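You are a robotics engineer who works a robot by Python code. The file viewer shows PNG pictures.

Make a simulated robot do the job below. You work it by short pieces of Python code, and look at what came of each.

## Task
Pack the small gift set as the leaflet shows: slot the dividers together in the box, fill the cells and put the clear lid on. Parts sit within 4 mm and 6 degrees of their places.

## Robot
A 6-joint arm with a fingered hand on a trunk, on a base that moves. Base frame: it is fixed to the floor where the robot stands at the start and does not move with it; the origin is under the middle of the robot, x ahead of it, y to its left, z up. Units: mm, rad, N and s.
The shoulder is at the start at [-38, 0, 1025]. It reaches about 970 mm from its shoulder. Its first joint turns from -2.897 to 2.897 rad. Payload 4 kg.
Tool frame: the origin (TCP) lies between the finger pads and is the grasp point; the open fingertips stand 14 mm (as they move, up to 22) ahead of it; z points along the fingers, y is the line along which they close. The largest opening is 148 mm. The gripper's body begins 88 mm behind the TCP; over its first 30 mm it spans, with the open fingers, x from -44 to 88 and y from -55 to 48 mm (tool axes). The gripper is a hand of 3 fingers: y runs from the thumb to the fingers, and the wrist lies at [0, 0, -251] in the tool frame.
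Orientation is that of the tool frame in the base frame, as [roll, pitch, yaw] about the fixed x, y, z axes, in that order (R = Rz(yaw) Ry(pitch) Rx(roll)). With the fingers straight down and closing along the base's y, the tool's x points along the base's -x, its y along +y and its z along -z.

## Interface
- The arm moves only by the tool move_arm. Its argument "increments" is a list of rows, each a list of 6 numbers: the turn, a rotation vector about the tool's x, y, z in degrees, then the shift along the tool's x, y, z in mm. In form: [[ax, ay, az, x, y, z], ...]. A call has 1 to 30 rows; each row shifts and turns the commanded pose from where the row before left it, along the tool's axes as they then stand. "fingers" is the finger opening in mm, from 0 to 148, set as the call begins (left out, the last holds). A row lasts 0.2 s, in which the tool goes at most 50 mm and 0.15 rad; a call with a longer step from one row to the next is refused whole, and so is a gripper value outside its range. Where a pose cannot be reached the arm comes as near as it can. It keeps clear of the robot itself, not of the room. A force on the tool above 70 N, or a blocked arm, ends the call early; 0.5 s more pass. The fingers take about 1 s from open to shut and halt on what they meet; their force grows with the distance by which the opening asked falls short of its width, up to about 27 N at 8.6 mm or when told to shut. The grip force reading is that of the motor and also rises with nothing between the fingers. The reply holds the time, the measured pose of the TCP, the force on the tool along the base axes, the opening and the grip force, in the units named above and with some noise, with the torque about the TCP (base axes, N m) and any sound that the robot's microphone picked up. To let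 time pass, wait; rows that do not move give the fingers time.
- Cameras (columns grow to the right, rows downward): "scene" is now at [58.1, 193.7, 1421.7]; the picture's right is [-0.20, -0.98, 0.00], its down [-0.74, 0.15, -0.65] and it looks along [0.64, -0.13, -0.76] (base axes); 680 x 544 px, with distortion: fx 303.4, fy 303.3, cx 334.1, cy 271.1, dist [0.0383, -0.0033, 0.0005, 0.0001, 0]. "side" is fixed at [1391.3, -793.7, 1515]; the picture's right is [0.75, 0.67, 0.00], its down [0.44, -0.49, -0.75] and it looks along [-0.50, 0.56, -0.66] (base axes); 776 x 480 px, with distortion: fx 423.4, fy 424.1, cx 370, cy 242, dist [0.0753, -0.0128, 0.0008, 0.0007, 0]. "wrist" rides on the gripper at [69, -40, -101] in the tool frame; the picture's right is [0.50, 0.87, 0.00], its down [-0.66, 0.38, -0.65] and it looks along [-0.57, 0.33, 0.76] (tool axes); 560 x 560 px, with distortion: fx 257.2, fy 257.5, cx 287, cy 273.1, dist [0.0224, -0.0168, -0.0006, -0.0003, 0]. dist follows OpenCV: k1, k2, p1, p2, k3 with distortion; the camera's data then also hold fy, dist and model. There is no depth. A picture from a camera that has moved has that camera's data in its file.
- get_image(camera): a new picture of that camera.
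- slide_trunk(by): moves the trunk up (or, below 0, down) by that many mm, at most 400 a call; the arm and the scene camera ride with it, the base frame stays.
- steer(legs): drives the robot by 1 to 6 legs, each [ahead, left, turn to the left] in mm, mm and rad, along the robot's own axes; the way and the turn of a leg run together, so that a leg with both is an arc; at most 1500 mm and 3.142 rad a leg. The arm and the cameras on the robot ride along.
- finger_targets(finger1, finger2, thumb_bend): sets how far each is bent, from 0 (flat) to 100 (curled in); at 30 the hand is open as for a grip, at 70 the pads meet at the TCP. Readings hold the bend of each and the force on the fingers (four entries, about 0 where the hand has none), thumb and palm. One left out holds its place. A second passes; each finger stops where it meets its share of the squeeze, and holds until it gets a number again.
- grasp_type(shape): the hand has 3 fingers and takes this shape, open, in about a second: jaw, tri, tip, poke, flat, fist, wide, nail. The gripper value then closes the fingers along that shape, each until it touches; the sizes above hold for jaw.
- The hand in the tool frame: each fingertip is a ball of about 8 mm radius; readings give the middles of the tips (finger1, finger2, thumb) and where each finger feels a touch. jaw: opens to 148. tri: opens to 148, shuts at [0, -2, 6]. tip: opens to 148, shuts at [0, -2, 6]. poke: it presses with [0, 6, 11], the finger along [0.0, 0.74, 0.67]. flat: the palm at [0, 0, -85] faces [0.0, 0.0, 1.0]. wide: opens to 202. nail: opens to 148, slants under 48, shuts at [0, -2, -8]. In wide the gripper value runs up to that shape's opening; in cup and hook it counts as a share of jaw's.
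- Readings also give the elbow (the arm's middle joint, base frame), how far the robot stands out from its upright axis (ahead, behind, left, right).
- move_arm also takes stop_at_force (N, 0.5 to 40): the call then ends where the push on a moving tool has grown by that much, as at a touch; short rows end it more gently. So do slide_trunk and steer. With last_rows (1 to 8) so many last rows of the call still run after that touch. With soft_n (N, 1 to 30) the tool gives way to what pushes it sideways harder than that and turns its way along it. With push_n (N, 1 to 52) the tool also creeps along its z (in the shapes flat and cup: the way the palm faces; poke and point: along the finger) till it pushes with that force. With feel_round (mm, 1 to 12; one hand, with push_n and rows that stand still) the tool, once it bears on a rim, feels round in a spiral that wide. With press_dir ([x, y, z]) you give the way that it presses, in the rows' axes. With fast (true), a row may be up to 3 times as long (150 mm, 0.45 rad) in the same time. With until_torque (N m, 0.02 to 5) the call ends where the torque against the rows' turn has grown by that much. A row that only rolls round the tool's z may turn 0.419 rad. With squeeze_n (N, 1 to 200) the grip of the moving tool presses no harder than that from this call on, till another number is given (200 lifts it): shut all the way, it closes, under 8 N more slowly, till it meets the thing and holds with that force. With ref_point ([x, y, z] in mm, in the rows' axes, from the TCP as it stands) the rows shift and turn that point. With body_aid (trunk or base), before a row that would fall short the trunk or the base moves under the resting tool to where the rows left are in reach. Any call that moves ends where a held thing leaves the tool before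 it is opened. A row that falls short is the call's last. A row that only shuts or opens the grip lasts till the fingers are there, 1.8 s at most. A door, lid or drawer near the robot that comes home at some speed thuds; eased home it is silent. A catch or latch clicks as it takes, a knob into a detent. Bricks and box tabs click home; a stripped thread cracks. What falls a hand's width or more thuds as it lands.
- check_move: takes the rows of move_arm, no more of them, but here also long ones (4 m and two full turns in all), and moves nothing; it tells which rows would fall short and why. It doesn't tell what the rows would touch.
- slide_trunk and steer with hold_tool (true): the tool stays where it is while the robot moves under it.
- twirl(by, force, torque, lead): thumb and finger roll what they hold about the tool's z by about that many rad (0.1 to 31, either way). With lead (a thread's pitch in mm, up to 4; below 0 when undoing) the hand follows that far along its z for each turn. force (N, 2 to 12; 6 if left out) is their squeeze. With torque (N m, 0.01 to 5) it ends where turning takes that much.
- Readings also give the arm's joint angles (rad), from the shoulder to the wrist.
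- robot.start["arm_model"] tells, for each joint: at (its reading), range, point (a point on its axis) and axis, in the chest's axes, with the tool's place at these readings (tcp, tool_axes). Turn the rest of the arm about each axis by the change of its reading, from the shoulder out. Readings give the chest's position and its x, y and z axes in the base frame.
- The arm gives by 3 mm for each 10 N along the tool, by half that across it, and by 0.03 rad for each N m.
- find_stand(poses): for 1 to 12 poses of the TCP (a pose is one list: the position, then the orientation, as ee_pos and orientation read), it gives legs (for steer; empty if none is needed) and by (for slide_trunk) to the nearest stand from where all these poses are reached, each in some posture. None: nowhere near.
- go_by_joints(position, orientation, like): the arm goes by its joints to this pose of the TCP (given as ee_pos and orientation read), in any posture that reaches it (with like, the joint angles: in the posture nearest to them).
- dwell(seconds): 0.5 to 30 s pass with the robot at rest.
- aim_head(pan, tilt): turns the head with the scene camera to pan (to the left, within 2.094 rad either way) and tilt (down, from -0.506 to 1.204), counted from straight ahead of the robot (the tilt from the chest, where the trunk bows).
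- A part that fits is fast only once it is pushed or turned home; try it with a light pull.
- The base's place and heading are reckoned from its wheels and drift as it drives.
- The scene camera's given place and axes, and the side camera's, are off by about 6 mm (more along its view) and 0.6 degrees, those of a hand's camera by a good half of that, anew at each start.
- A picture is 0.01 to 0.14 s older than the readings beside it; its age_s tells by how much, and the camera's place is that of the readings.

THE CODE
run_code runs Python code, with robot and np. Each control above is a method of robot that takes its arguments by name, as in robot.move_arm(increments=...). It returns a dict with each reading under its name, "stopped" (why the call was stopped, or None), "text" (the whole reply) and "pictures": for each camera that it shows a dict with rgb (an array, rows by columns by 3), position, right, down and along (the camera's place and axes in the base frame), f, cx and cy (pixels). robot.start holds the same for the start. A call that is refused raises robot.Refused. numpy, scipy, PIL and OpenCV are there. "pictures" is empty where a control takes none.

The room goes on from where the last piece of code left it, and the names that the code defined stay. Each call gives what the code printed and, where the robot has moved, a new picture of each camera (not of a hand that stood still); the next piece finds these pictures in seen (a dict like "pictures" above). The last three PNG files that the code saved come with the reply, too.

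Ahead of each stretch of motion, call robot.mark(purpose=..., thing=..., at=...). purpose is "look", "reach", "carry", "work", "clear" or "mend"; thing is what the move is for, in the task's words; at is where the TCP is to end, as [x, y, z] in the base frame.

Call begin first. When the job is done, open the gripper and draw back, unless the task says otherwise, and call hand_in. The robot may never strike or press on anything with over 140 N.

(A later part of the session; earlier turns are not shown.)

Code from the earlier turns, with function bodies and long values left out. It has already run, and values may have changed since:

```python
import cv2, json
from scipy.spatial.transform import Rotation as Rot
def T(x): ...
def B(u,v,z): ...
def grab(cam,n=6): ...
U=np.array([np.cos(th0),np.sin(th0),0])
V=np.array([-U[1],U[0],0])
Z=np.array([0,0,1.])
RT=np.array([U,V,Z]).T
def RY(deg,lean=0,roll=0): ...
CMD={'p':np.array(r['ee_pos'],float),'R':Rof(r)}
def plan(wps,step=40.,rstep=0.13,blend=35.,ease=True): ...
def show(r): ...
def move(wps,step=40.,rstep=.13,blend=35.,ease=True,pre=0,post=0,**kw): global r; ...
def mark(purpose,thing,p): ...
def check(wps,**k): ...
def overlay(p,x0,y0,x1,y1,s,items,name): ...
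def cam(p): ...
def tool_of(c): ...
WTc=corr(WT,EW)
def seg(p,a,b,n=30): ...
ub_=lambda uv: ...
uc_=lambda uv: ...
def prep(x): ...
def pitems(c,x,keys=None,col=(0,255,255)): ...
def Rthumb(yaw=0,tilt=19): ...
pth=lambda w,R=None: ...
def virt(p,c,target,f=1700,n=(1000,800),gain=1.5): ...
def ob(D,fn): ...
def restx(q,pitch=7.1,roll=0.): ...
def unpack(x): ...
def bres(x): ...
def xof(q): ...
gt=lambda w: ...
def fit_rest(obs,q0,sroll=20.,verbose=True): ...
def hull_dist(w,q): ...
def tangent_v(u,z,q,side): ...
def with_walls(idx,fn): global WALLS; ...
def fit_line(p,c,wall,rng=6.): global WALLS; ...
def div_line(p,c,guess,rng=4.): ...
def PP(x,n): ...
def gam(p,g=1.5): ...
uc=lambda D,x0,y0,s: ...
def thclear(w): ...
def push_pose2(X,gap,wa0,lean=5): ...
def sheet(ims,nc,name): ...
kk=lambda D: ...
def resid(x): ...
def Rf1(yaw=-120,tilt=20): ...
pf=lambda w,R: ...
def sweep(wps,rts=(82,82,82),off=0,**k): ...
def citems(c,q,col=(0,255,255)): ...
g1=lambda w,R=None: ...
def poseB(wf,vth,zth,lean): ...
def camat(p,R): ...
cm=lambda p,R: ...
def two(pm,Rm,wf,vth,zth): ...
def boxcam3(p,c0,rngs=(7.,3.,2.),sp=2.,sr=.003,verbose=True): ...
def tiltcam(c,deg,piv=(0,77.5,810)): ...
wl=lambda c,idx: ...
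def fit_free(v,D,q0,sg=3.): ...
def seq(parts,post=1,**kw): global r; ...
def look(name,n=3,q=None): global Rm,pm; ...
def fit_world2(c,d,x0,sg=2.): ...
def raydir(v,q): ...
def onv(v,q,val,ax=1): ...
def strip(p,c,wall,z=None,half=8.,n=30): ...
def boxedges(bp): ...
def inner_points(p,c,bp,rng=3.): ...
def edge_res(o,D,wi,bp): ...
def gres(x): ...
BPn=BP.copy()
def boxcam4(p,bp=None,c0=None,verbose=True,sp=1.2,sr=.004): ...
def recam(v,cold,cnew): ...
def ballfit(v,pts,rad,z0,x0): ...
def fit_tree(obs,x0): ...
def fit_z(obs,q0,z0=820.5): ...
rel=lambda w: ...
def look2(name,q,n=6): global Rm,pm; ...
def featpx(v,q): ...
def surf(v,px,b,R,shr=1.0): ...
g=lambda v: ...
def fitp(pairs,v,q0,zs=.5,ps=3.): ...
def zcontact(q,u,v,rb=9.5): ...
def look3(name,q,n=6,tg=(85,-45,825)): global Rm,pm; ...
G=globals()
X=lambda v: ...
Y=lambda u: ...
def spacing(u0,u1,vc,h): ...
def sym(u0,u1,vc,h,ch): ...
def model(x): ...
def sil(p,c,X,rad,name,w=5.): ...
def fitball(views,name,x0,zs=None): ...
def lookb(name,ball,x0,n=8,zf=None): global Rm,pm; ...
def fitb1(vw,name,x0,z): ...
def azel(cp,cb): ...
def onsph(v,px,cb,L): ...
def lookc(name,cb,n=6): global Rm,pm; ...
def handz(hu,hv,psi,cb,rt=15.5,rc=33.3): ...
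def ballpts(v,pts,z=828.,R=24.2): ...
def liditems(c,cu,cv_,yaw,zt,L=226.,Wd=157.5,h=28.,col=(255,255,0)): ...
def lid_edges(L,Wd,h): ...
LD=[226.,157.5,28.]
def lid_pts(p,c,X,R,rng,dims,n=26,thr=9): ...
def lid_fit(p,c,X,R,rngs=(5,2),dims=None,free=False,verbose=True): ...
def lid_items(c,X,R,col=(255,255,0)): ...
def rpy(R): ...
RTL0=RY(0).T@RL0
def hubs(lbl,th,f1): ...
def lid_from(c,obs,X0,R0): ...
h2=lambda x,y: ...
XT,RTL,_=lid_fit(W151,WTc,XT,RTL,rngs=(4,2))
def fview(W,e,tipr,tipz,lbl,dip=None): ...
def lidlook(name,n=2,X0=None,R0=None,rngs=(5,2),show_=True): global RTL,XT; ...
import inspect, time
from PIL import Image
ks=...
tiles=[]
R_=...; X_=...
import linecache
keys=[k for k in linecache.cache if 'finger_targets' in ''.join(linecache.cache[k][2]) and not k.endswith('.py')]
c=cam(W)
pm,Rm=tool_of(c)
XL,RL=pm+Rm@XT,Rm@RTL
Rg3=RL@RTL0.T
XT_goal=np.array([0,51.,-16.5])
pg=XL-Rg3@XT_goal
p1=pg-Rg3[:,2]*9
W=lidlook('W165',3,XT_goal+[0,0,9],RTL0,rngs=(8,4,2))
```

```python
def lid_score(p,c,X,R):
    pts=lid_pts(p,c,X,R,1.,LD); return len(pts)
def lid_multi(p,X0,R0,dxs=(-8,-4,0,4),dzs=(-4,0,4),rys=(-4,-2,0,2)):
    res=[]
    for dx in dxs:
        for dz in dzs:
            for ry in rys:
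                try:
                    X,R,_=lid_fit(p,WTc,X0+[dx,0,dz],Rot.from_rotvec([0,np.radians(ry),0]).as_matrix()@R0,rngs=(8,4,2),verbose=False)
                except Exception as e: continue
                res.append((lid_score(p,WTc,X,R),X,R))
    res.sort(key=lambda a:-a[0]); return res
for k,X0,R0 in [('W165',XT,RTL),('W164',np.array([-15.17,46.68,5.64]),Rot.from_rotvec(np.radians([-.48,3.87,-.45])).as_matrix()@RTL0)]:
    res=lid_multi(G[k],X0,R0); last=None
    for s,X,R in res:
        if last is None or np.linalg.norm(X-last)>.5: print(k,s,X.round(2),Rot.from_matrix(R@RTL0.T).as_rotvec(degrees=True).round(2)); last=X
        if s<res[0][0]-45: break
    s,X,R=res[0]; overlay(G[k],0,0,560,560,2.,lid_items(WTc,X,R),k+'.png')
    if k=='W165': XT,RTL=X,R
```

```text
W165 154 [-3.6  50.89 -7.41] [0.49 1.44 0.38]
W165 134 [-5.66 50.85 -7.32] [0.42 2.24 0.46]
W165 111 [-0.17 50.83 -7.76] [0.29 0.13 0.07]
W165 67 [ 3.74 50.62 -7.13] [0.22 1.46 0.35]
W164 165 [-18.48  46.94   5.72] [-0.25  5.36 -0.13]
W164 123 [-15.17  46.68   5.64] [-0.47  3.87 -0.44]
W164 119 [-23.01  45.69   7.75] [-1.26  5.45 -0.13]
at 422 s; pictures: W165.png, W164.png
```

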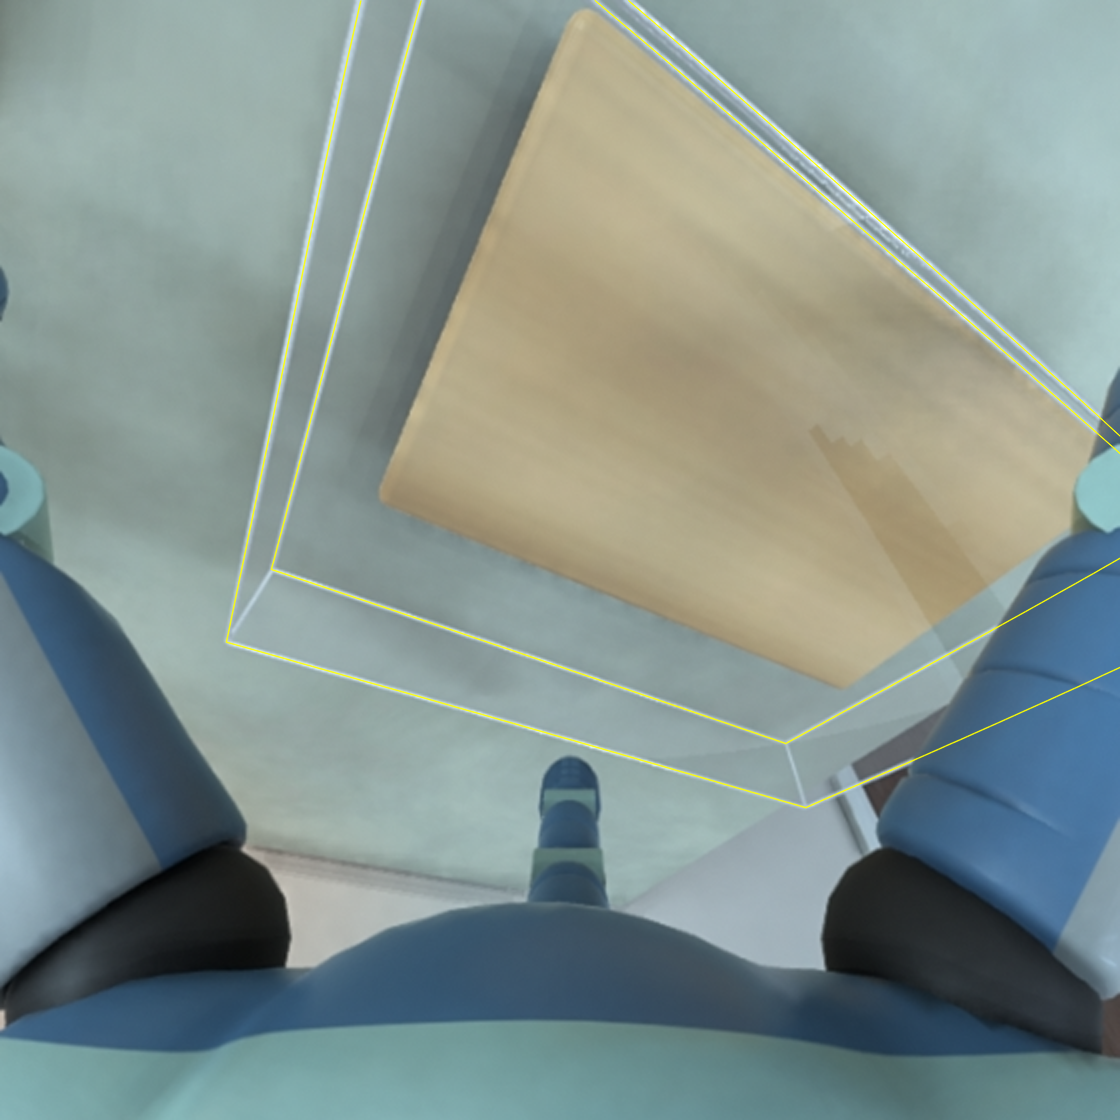

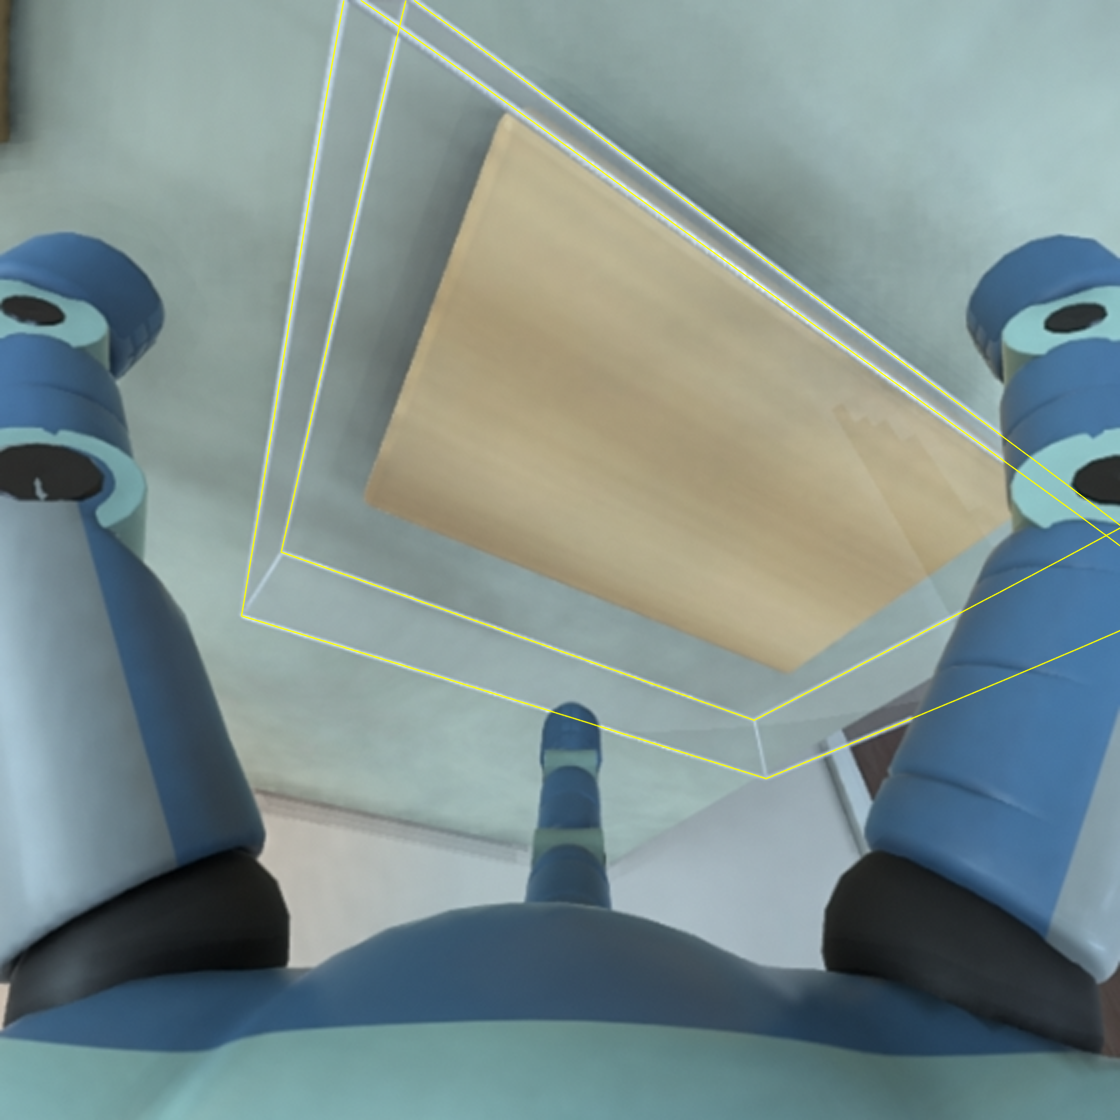

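```python
def lidlook(name,n=3,X0=None,R0=None,wide=False):
    global XT,RTL
    W=grab('wrist',n); G[name]=W
    if X0 is None: X0,R0=XT,RTL
    res=[]
    for dx,ry in ((0,0),(-3,1.3),(3,-1.3),(-3,0),(3,0)):
        for dy,dz in ((0,0),(-5,2.5),(3,3),(0,6)):
            try: X,R,_=lid_fit(W,WTc,X0+[dx,dy,dz],Rot.from_rotvec([0,np.radians(ry),0]).as_matrix()@R0,rngs=(8,4,2),verbose=False)
            except Exception: continue
            res.append((lid_score(W,WTc,X,R),X,R))
    res.sort(key=lambda a:-a[0]); s,XT,RTL=res[0]
    print('score',s,'lid in tool',XT.round(2),'tilt',Rot.from_matrix(RTL@RTL0.T).as_rotvec(degrees=True).round(2)); return W
Rr=RTL@RTL0.T; pr=XT-Rr@XT_goal; print(pr)
p2=CMD['p']+CMD['R']@pr; R2=CMD['R']@Rr
mark('reach','clear lid',p2)
move([(p2-R2[:,2]*5,R2),(p2,R2)],step=3.5,rstep=.02,blend=3,ease=False,post=1)
W=lidlook('W166',3,XT_goal,RTL0)
overlay(W,0,0,560,560,2.,lid_items(WTc,XT,RTL),'a.png')
```

```text
[-2.85 -0.25  8.65]
t 422.8 tcp [145.84 233.95 829.4 ] err [ 0.28 -2.51  2.06] rot err [0.24, -0.22, -0.11] F [-0.12  0.94 -0.4 ] M [0.01, 0.0, 0.0] w 201.8 grip 0.1 [0.0, 0.1, 0.0, 0.1, 0.1, 0.1] tips [[95.8, 54.8, -11.6], [-96.0, 54.2, -12.3], [0.0, -108.9, -14.2]] j [-0.583, 0.682, 0.0, 1.356, -0.073, 1.028, -1.077] stopped None
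   > joints allow a turn about the tool's z of: [4.014, -1.92]
score 135 lid in tool [  0.21  51.8  -16.6 ] tilt [-0.1   0.23 -0.15]
at 423 s; pictures: scene, wrist, side, a.png
```

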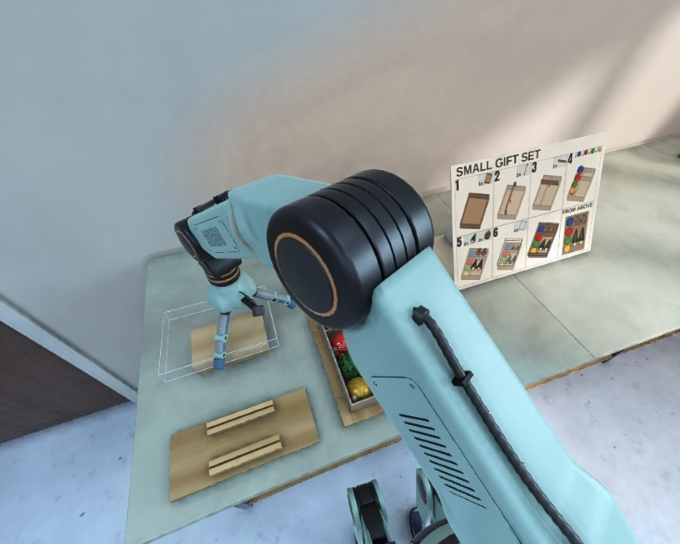

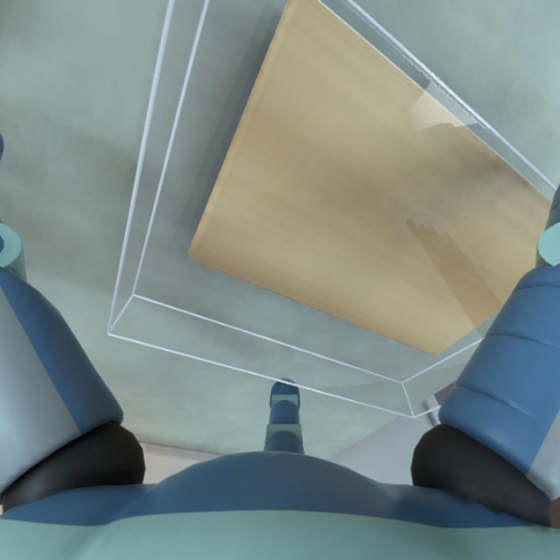

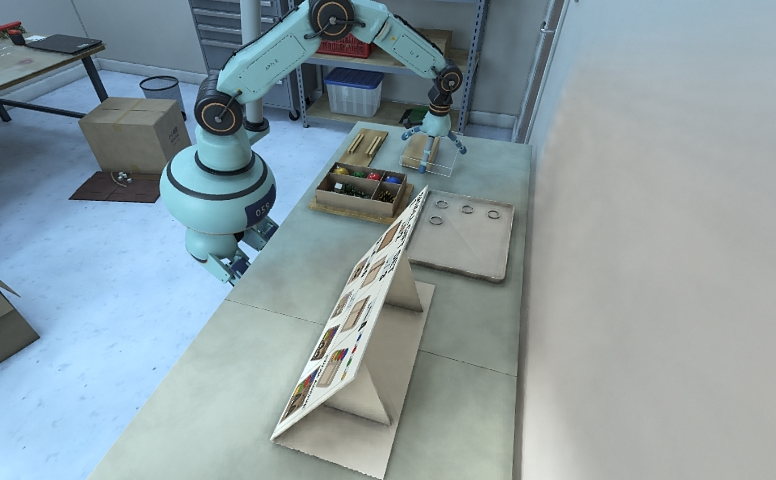

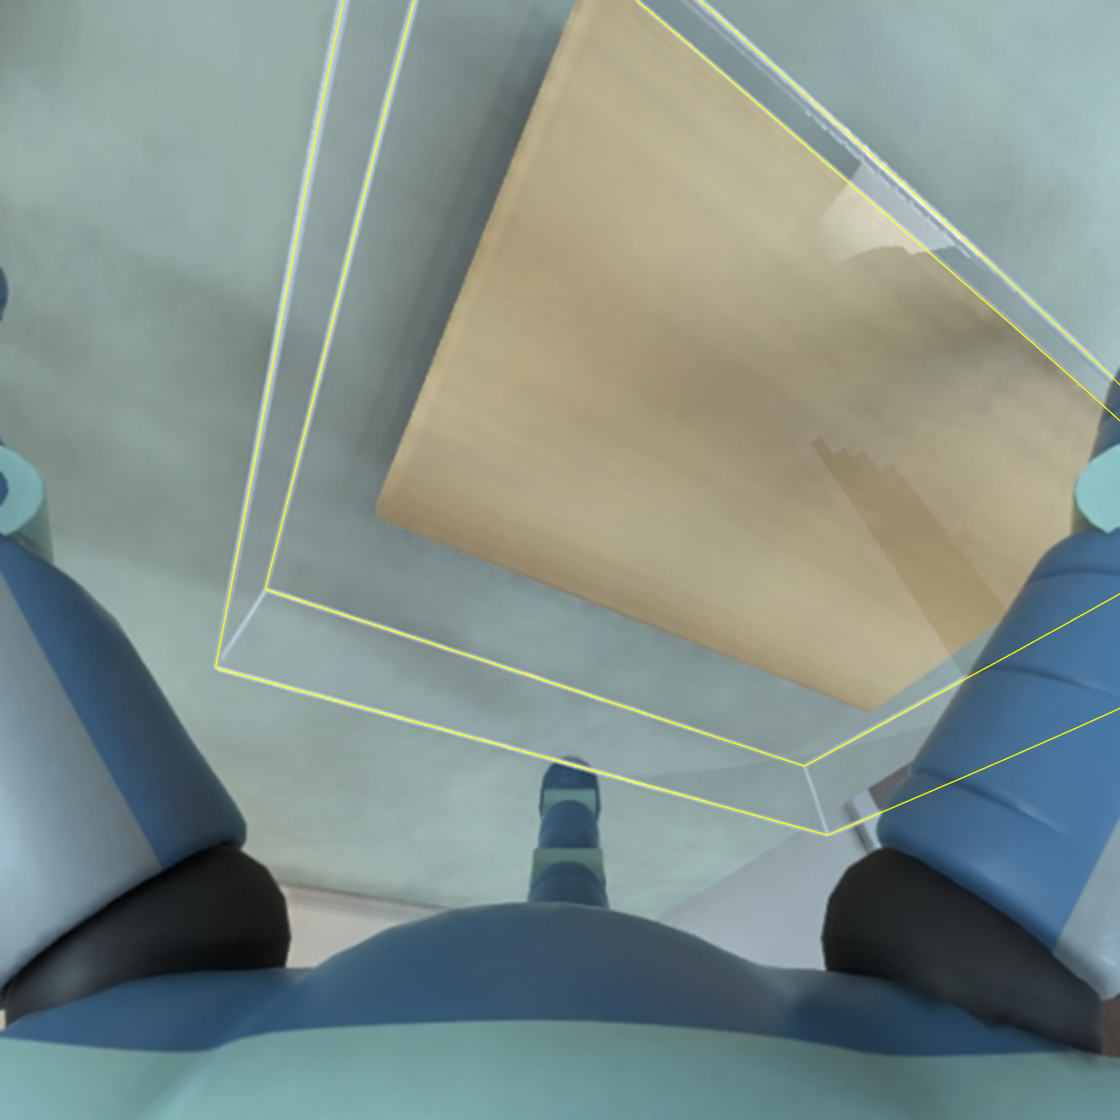

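```python
mark('reach','clear lid',CMD['p'])
move([],pre=1,fingers=176,squeeze_n=11)
W=lidlook('W167',2)
overlay(W,0,0,560,560,2.,lid_items(WTc,XT,RTL),'a.png')
```

```text
t 428.0 tcp [146.48 234.87 830.5 ] err [ 0.92 -1.59  3.16] rot err [0.41, -0.34, -0.07] F [-0.51  2.    2.5 ] M [0.14, -0.02, 0.0] w 180.8 grip 11.3 [9.5, 9.3, 0.1, 0.1, 0.0, 0.1] tips [[88.3, 45.5, -5.0], [-87.7, 47.3, -6.2], [0.0, -86.5, -0.2]] j [-0.583, 0.677, 0.0, 1.358, -0.07, 1.026, -1.08] stopped None
   > mean force: [-0.37, 0.9, 2.72]
   > touch: [[80.6, 44.9, -14.9], [-80.1, 45.6, -14.9], -]
   > joints allow a turn about the tool's z of: [4.014, -1.92]
score 134 lid in tool [  0.24  47.64 -14.5 ] tilt [ 0.17 -0.06 -0.21]
at 428 s; pictures: scene, wrist, side, a.png
```

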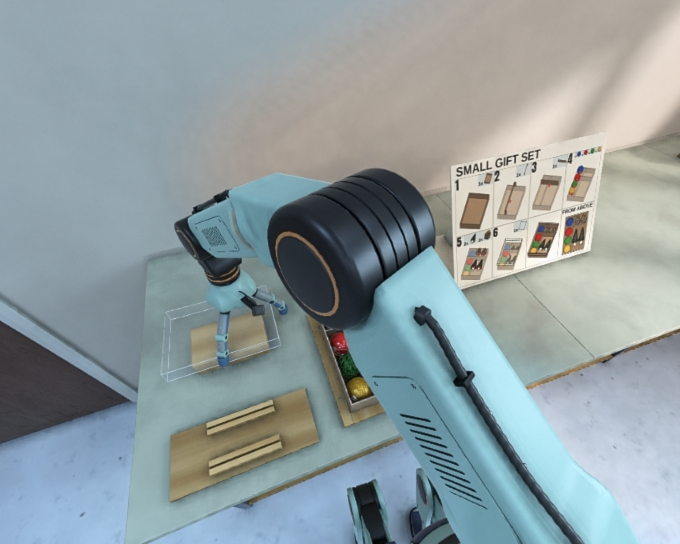

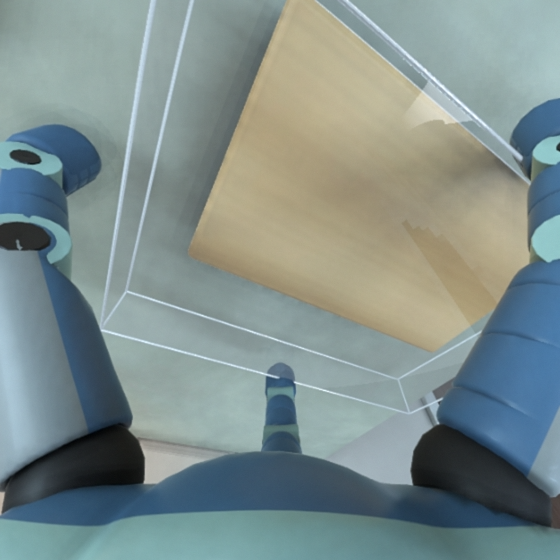

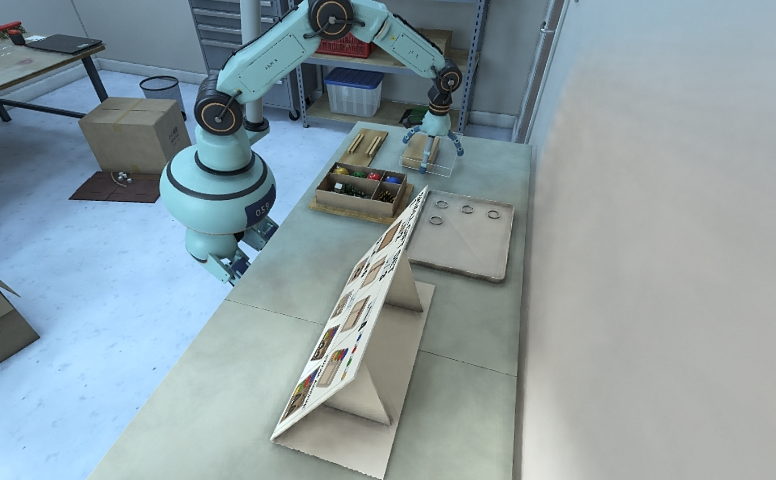

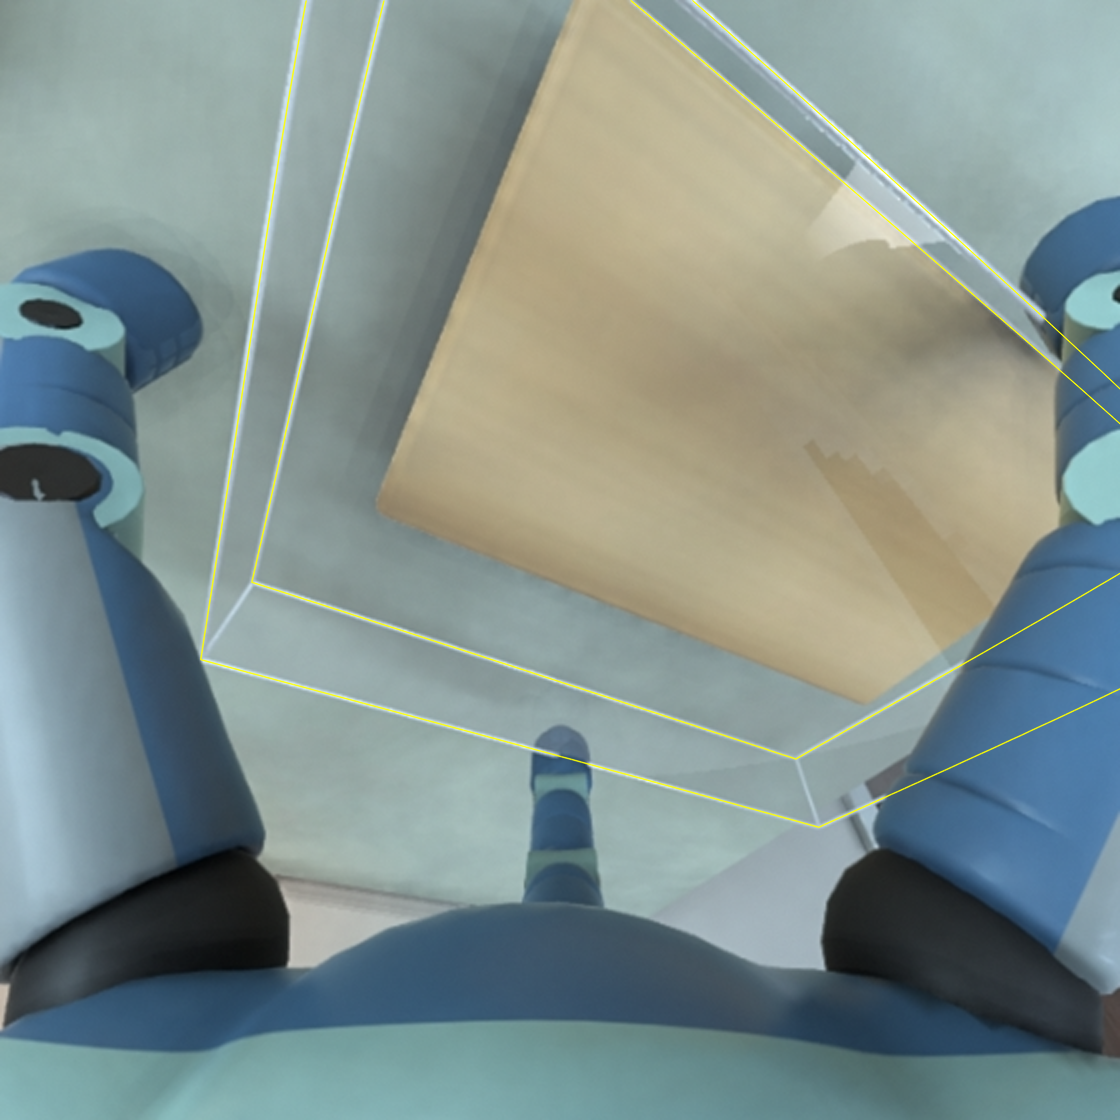

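```python
Rb=RY(-90.27); Xh=B(3.5,1.1,894.5); ph=Xh-Rb@XT
pa=CMD['p']-CMD['R'][:,2]*48-U*4
pmid=(pa+ph)/2; pmid[2]=893
Rmid=RY(-45)
print(T(pa),T(pmid),T(ph))
mark('carry','clear lid',ph)
rows1,p_,R_=plan([(pa-(pa-CMD['p'])*.35,CMD['R'])],step=13,ease=True); 
sv=dict(CMD); CMD['p'],CMD['R']=p_,R_
rows2,p_,R_=plan([(pa+Z*4,CMD['R']),(pmid,Rmid),(ph+Z*6+V*15,RY(-86)),(ph,Rb)],step=30,rstep=.135,blend=14,ease=True)
CMD.update(sv); print(len(rows1),len(rows2))
print(robot.check_move(increments=rows1+rows2)['text'][:200])
r=robot.move_arm(increments=rows1+rows2); CMD['p'],CMD['R']=p_,R_; show(r)
W=lidlook('W168',3)
c=boxcam4(W); pm,Rm=tool_of(c); XL,RL=pm+Rm@XT,Rm@RTL; print(T(XL),rpy(RL))
def box_items(c,col=(255,0,0)): return [('line',seg(c,B(*a,BPn[5]),B(*b,BPn[5]),60),col) for a,b,n in boxedges(BPn)]
overlay(W,0,0,560,560,2.,lid_items(WTc,XT,RTL)+box_items(c),'a.png')
```

```text
[146.06 236.54 875.13] [ 50.96 118.82 893.  ] [-44.14   1.09 880.  ]
4 14
every row is in reach
fingertips at the last pose, as now bent (base frame): [[678.0, 21.0, 885.0], [751.0, -138.0, 885.0], [593.0, -114.0, 879.0]]
t 432.1 tcp [-44.63   1.   880.  ] err [-0.49 -0.09 -0.  ] rot err [0.4, -0.21, 0.01] F [ 0.45 -0.21  0.4 ] M [-0.02, 0.01, -0.01] w 178.6 grip 9.8 [9.3, 9.3, 0.0, 0.1, 0.0, 0.0] tips [[87.1, 46.6, -4.7], [-88.0, 45.9, -4.4], [0.1, -88.1, 0.1]] j [-0.204, -0.002, 0.0, 2.337, -0.054, 0.62, 0.113] stopped None
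   > touch: [[79.0, 45.9, -11.8], [-80.8, 45.1, -10.6], -]
   > joints allow a turn about the tool's z of: [2.793, -3.142]
score 126 lid in tool [ -0.25  46.26 -11.45] tilt [2.24 0.07 0.09]
cam shift [-0.3 -1.2  0.6] rot [-0.    0.   -0.02] {0: (27, -0.02), 1: (25, -0.01), 2: (29, 0.0), 3: (44, -0.04)}
[  1.67   0.51 890.25] [ 0.62  2.12 -0.26]
at 432 s; pictures: scene, wrist, side, a.png
```

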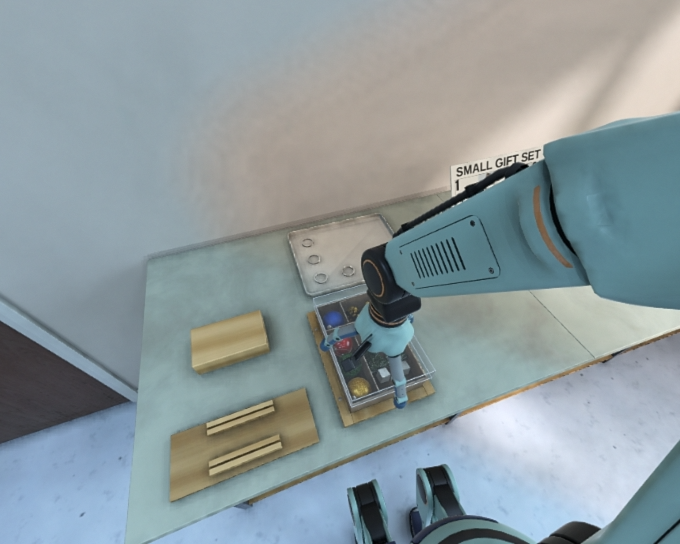

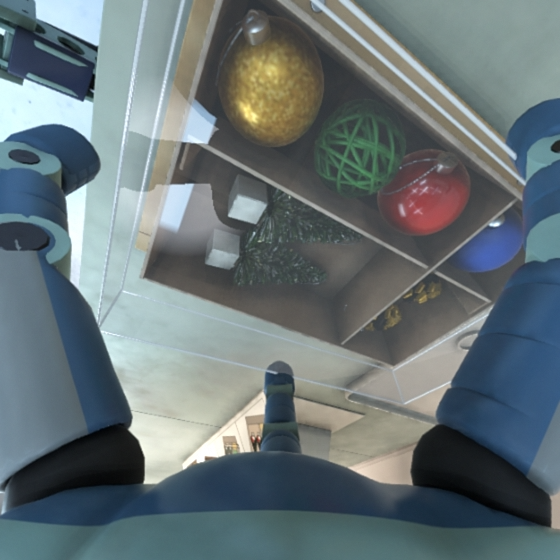

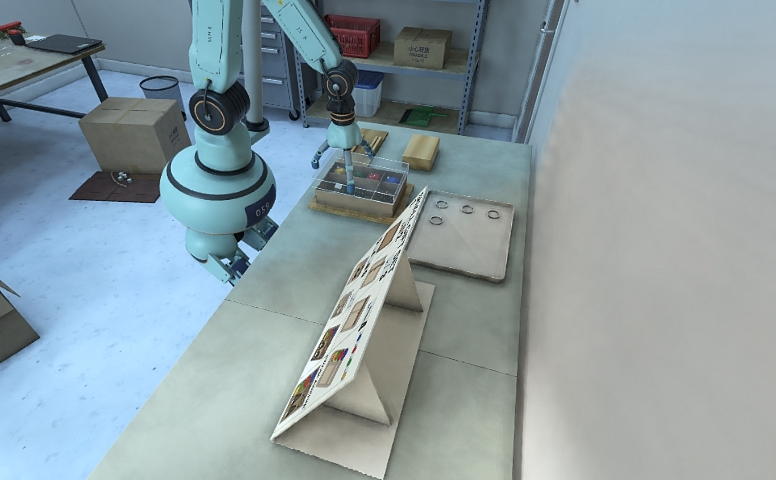

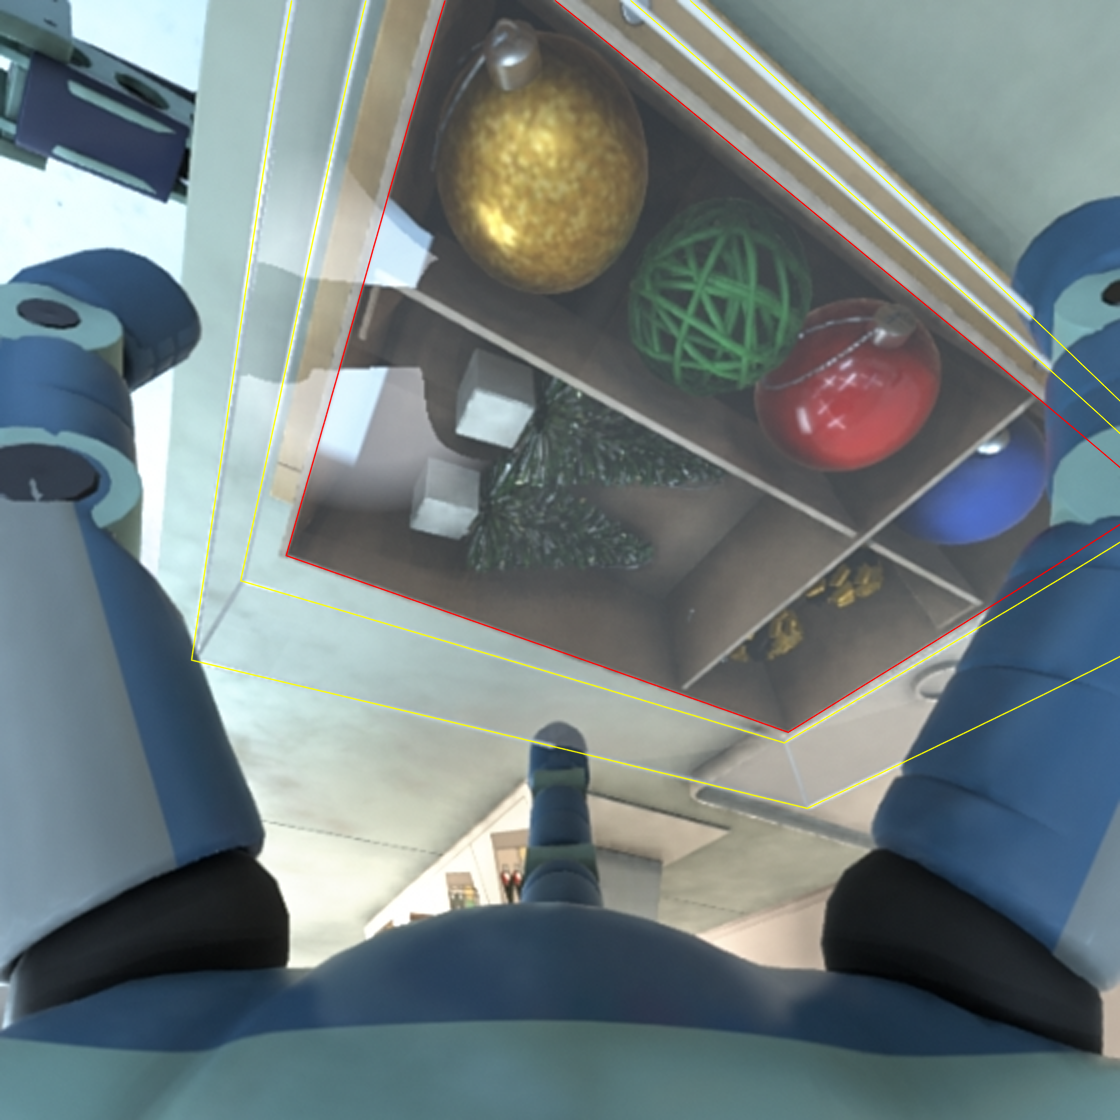

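```python
Rbox=RT@Rot.from_rotvec([0,0,BPn[2]]).as_matrix(); print(np.degrees(BPn[2]), rpy(Rbox))
def lid_corr(z,pitch=0.):
    Rw=Rot.from_rotvec(V*np.radians(pitch)).as_matrix()@Rbox
    D=Rw@RL.T; Xw=B(BPn[0],BPn[1],z)
    pn=Xw+D@(pm-XL)
    return CMD['p']+(pn-pm), D@CMD['R']
p3,R3=lid_corr(887.8,-.3); print(RT.T@(p3-CMD['p']),np.degrees(RT.T@Rot.from_matrix(R3@CMD['R'].T).as_rotvec()))
assert np.linalg.norm(p3-CMD['p'])<8 and Rot.from_matrix(R3@CMD['R'].T).magnitude()<.07
mark('carry','clear lid',p3)
move([(p3,R3)],step=3.5,rstep=.025,ease=False,post=1)
W=lidlook('W169',4)
c=boxcam4(W); pm,Rm=tool_of(c); XL,RL=pm+Rm@XT,Rm@RTL; print(T(XL),rpy(RL)); print([T(XL+RL@a).round(1).tolist() for a,b in lid_edges(*LD)[4:]])
overlay(W,0,0,560,560,2.,lid_items(WTc,XT,RTL)+box_items(c),'a.png'); overlay(W,0,0,560,560,2.,[],'b.png')
```

```text
-0.2749764388280145 [ 0.    0.   -0.27]
[ 2.37  0.45 -4.4 ] [-0.63 -2.42 -0.01]
t 433.2 tcp [-40.59   0.68 874.6 ] err [ 1.17 -0.85 -1.01] rot err [-0.02, -0.19, -0.02] F [-0.29  0.8  -0.4 ] M [-0.01, -0.02, 0.0] w 183.8 grip 0.0 [6.7, 6.8, 0.0, 0.1, 0.0, 0.1] tips [[88.4, 49.9, -7.1], [-87.2, 48.8, -5.6], [-0.4, -96.0, -2.5]] j [-0.216, -0.005, 0.0, 2.363, -0.101, 0.557, 0.166] stopped None
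   > touch: [[80.5, 48.1, -12.0], [-79.4, 47.9, -10.9], -]
   > joints allow a turn about the tool's z of: [2.793, -3.142]
score 124 lid in tool [  0.29  49.58 -10.97] tilt [ 1.14  0.11 -0.04]
cam shift [-0.4 -1.5 -0.1] rot [ 0.11 -0.12  0.09] {0: (20, -0.13), 1: (30, -0.09), 2: (28, 0.08), 3: (42, 0.02)}
[  7.32   0.39 887.44] [-0.15 -1.5  -0.18]
[[-105.0, -78.3, 856.3], [120.6, -79.0, 862.2], [121.1, 78.9, 861.8], [-104.5, 79.6, 855.9]]
at 434 s; pictures: scene, wrist, side, a.png, b.png
```

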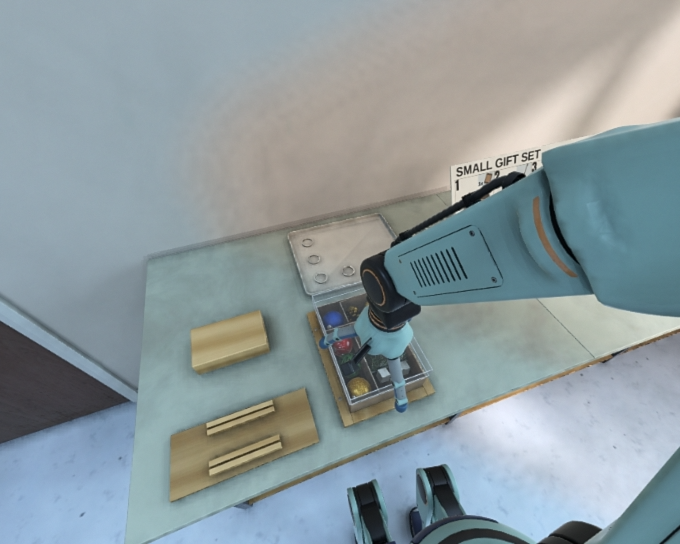

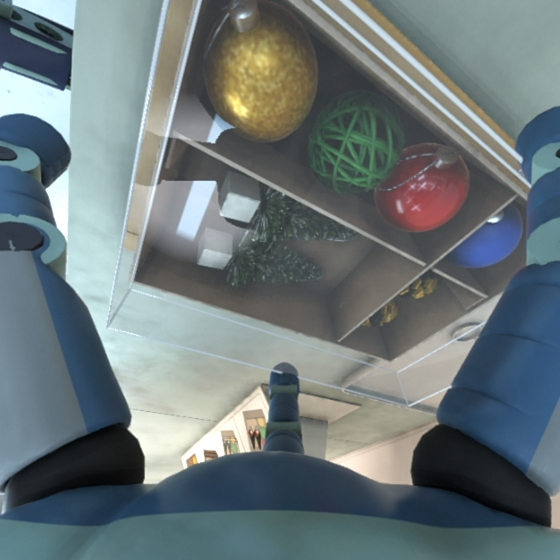

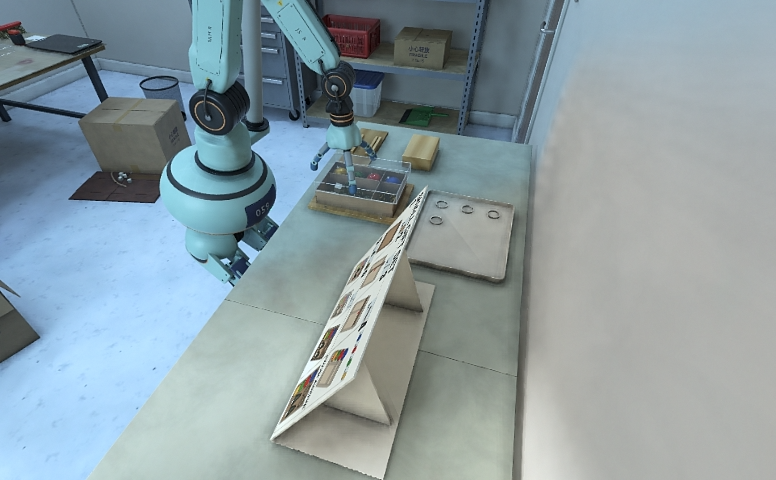

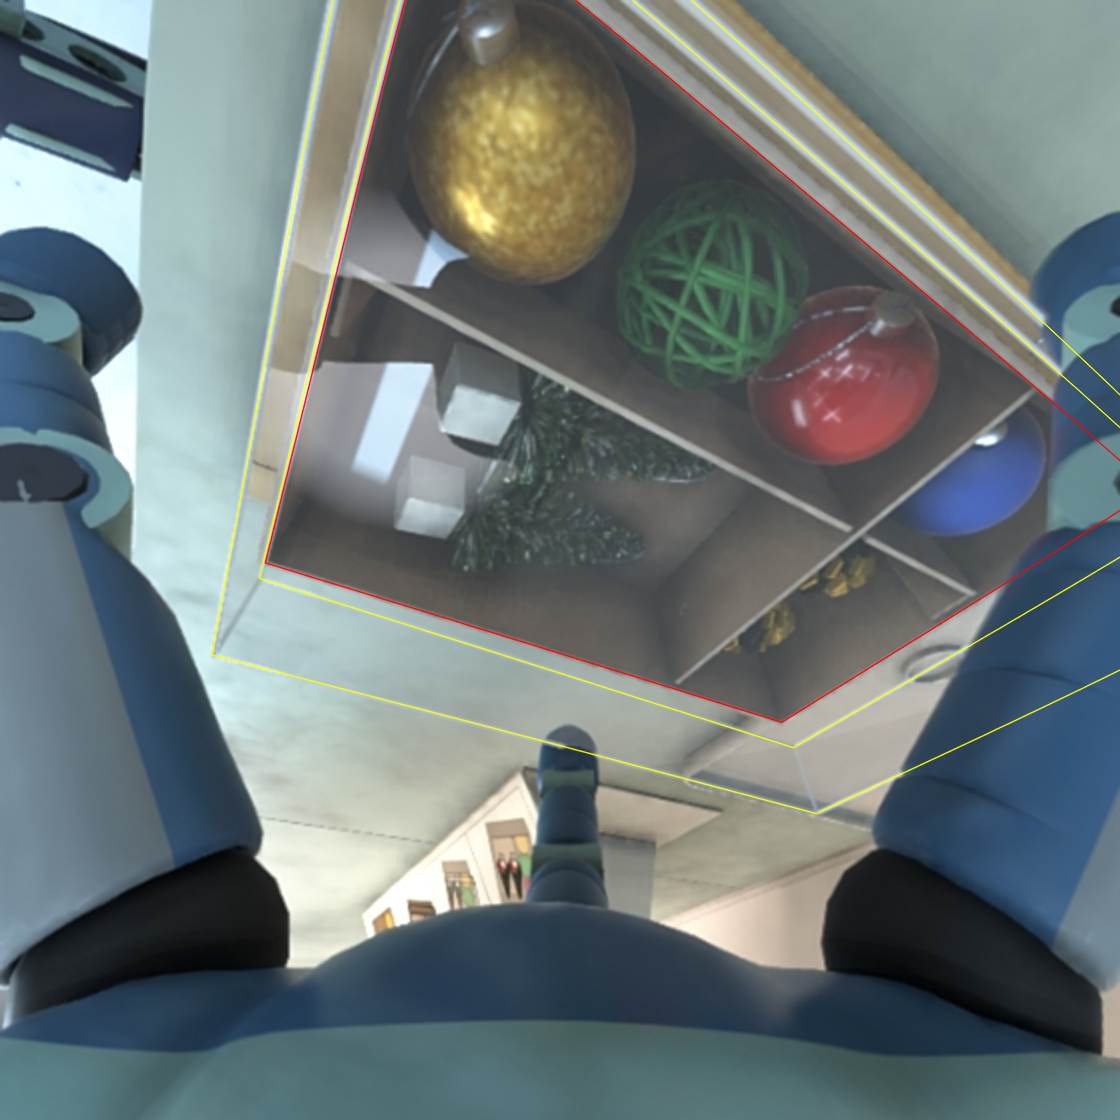

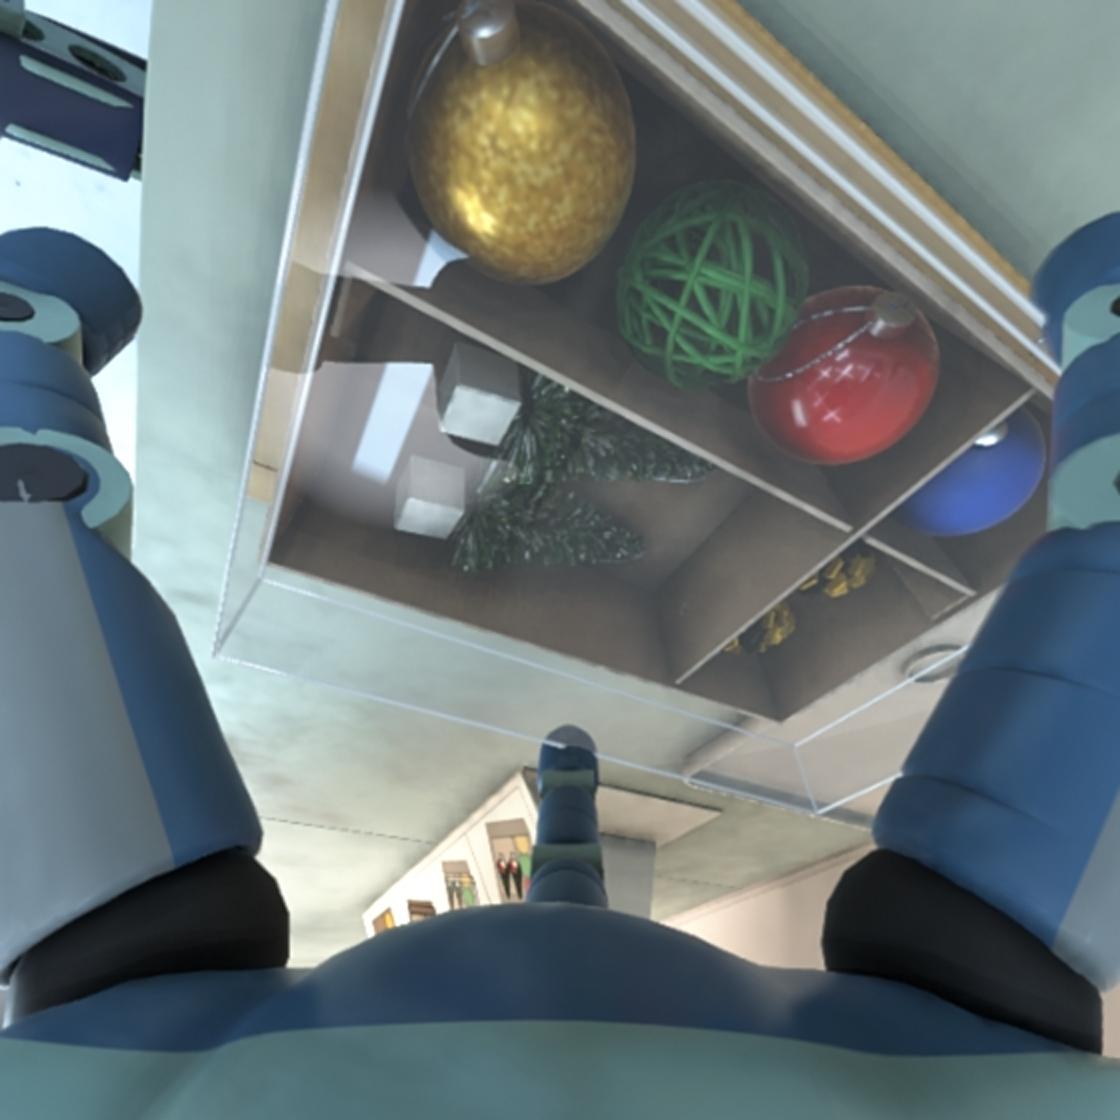

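```python
W=lidlook('W170',2)
c=boxcam4(W); pm,Rm=tool_of(c); XL,RL=pm+Rm@XT,Rm@RTL; print(T(XL),rpy(RL))
p3,R3=lid_corr(887.,0.); print(RT.T@(p3-CMD['p']),np.degrees(RT.T@Rot.from_matrix(R3@CMD['R'].T).as_rotvec()))
assert np.linalg.norm(p3-CMD['p'])<8 and Rot.from_matrix(R3@CMD['R'].T).magnitude()<.07
mark('carry','clear lid',p3)
move([(p3,R3)],step=3.,rstep=.02,ease=False,post=1)
W=lidlook('W171',2)
c=boxcam4(W); pm,Rm=tool_of(c); XL,RL=pm+Rm@XT,Rm@RTL; print(T(XL),rpy(RL)); print([T(XL+RL@a).round(1).tolist() for a,b in lid_edges(*LD)[4:]])
overlay(W,0,0,560,560,2.,lid_items(WTc,XT,RTL)+box_items(c),'a.png'); overlay(W,0,0,560,560,2.,[],'b.png')
```

```text
score 132 lid in tool [  0.56  49.42 -10.69] tilt [1.27 0.24 0.05]
cam shift [ 0.  -1.4  0. ] rot [ 0.09 -0.03  0.06] {0: (19, -0.07), 1: (30, -0.06), 2: (28, 0.06), 3: (42, -0.03)}
[  7.47   0.62 887.11] [-0.03 -1.27 -0.3 ]
[-4.23  0.46  0.97] [0.04 1.27 0.02]
t 434.8 tcp [-44.6    0.11 875.6 ] err [ 1.4  -1.89 -0.98] rot err [0.52, -0.38, -0.0] F [ 0.54 -0.03  0.4 ] M [0.01, 0.03, -0.01] w 177.8 grip 0.1 [14.7, 14.7, 0.0, 0.0, 0.0, 0.1] tips [[86.8, 48.3, -5.3], [-87.2, 48.8, -5.6], [-0.4, -96.0, -2.5]] j [-0.211, -0.005, 0.0, 2.358, -0.079, 0.583, 0.141] stopped None
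   > touch: [[79.6, 47.7, -11.4], [-79.5, 49.0, -8.6], -]
   > joints allow a turn about the tool's z of: [2.793, -3.142]
score 133 lid in tool [ 0.18 48.88 -9.99] tilt [1.59 0.08 0.07]
cam shift [-0.  -0.9 -1. ] rot [ 0.13 -0.14  0.  ] {0: (38, -0.02), 1: (27, 0.0), 2: (29, 0.03), 3: (38, -0.05)}
[  3.18   0.51 885.83] [ 0.22  0.23 -0.28]
[[-110.2, -77.8, 857.6], [115.5, -78.9, 856.7], [116.3, 79.0, 857.3], [-109.4, 80.1, 858.2]]
at 435 s; pictures: scene, wrist, side, a.png, b.png
```

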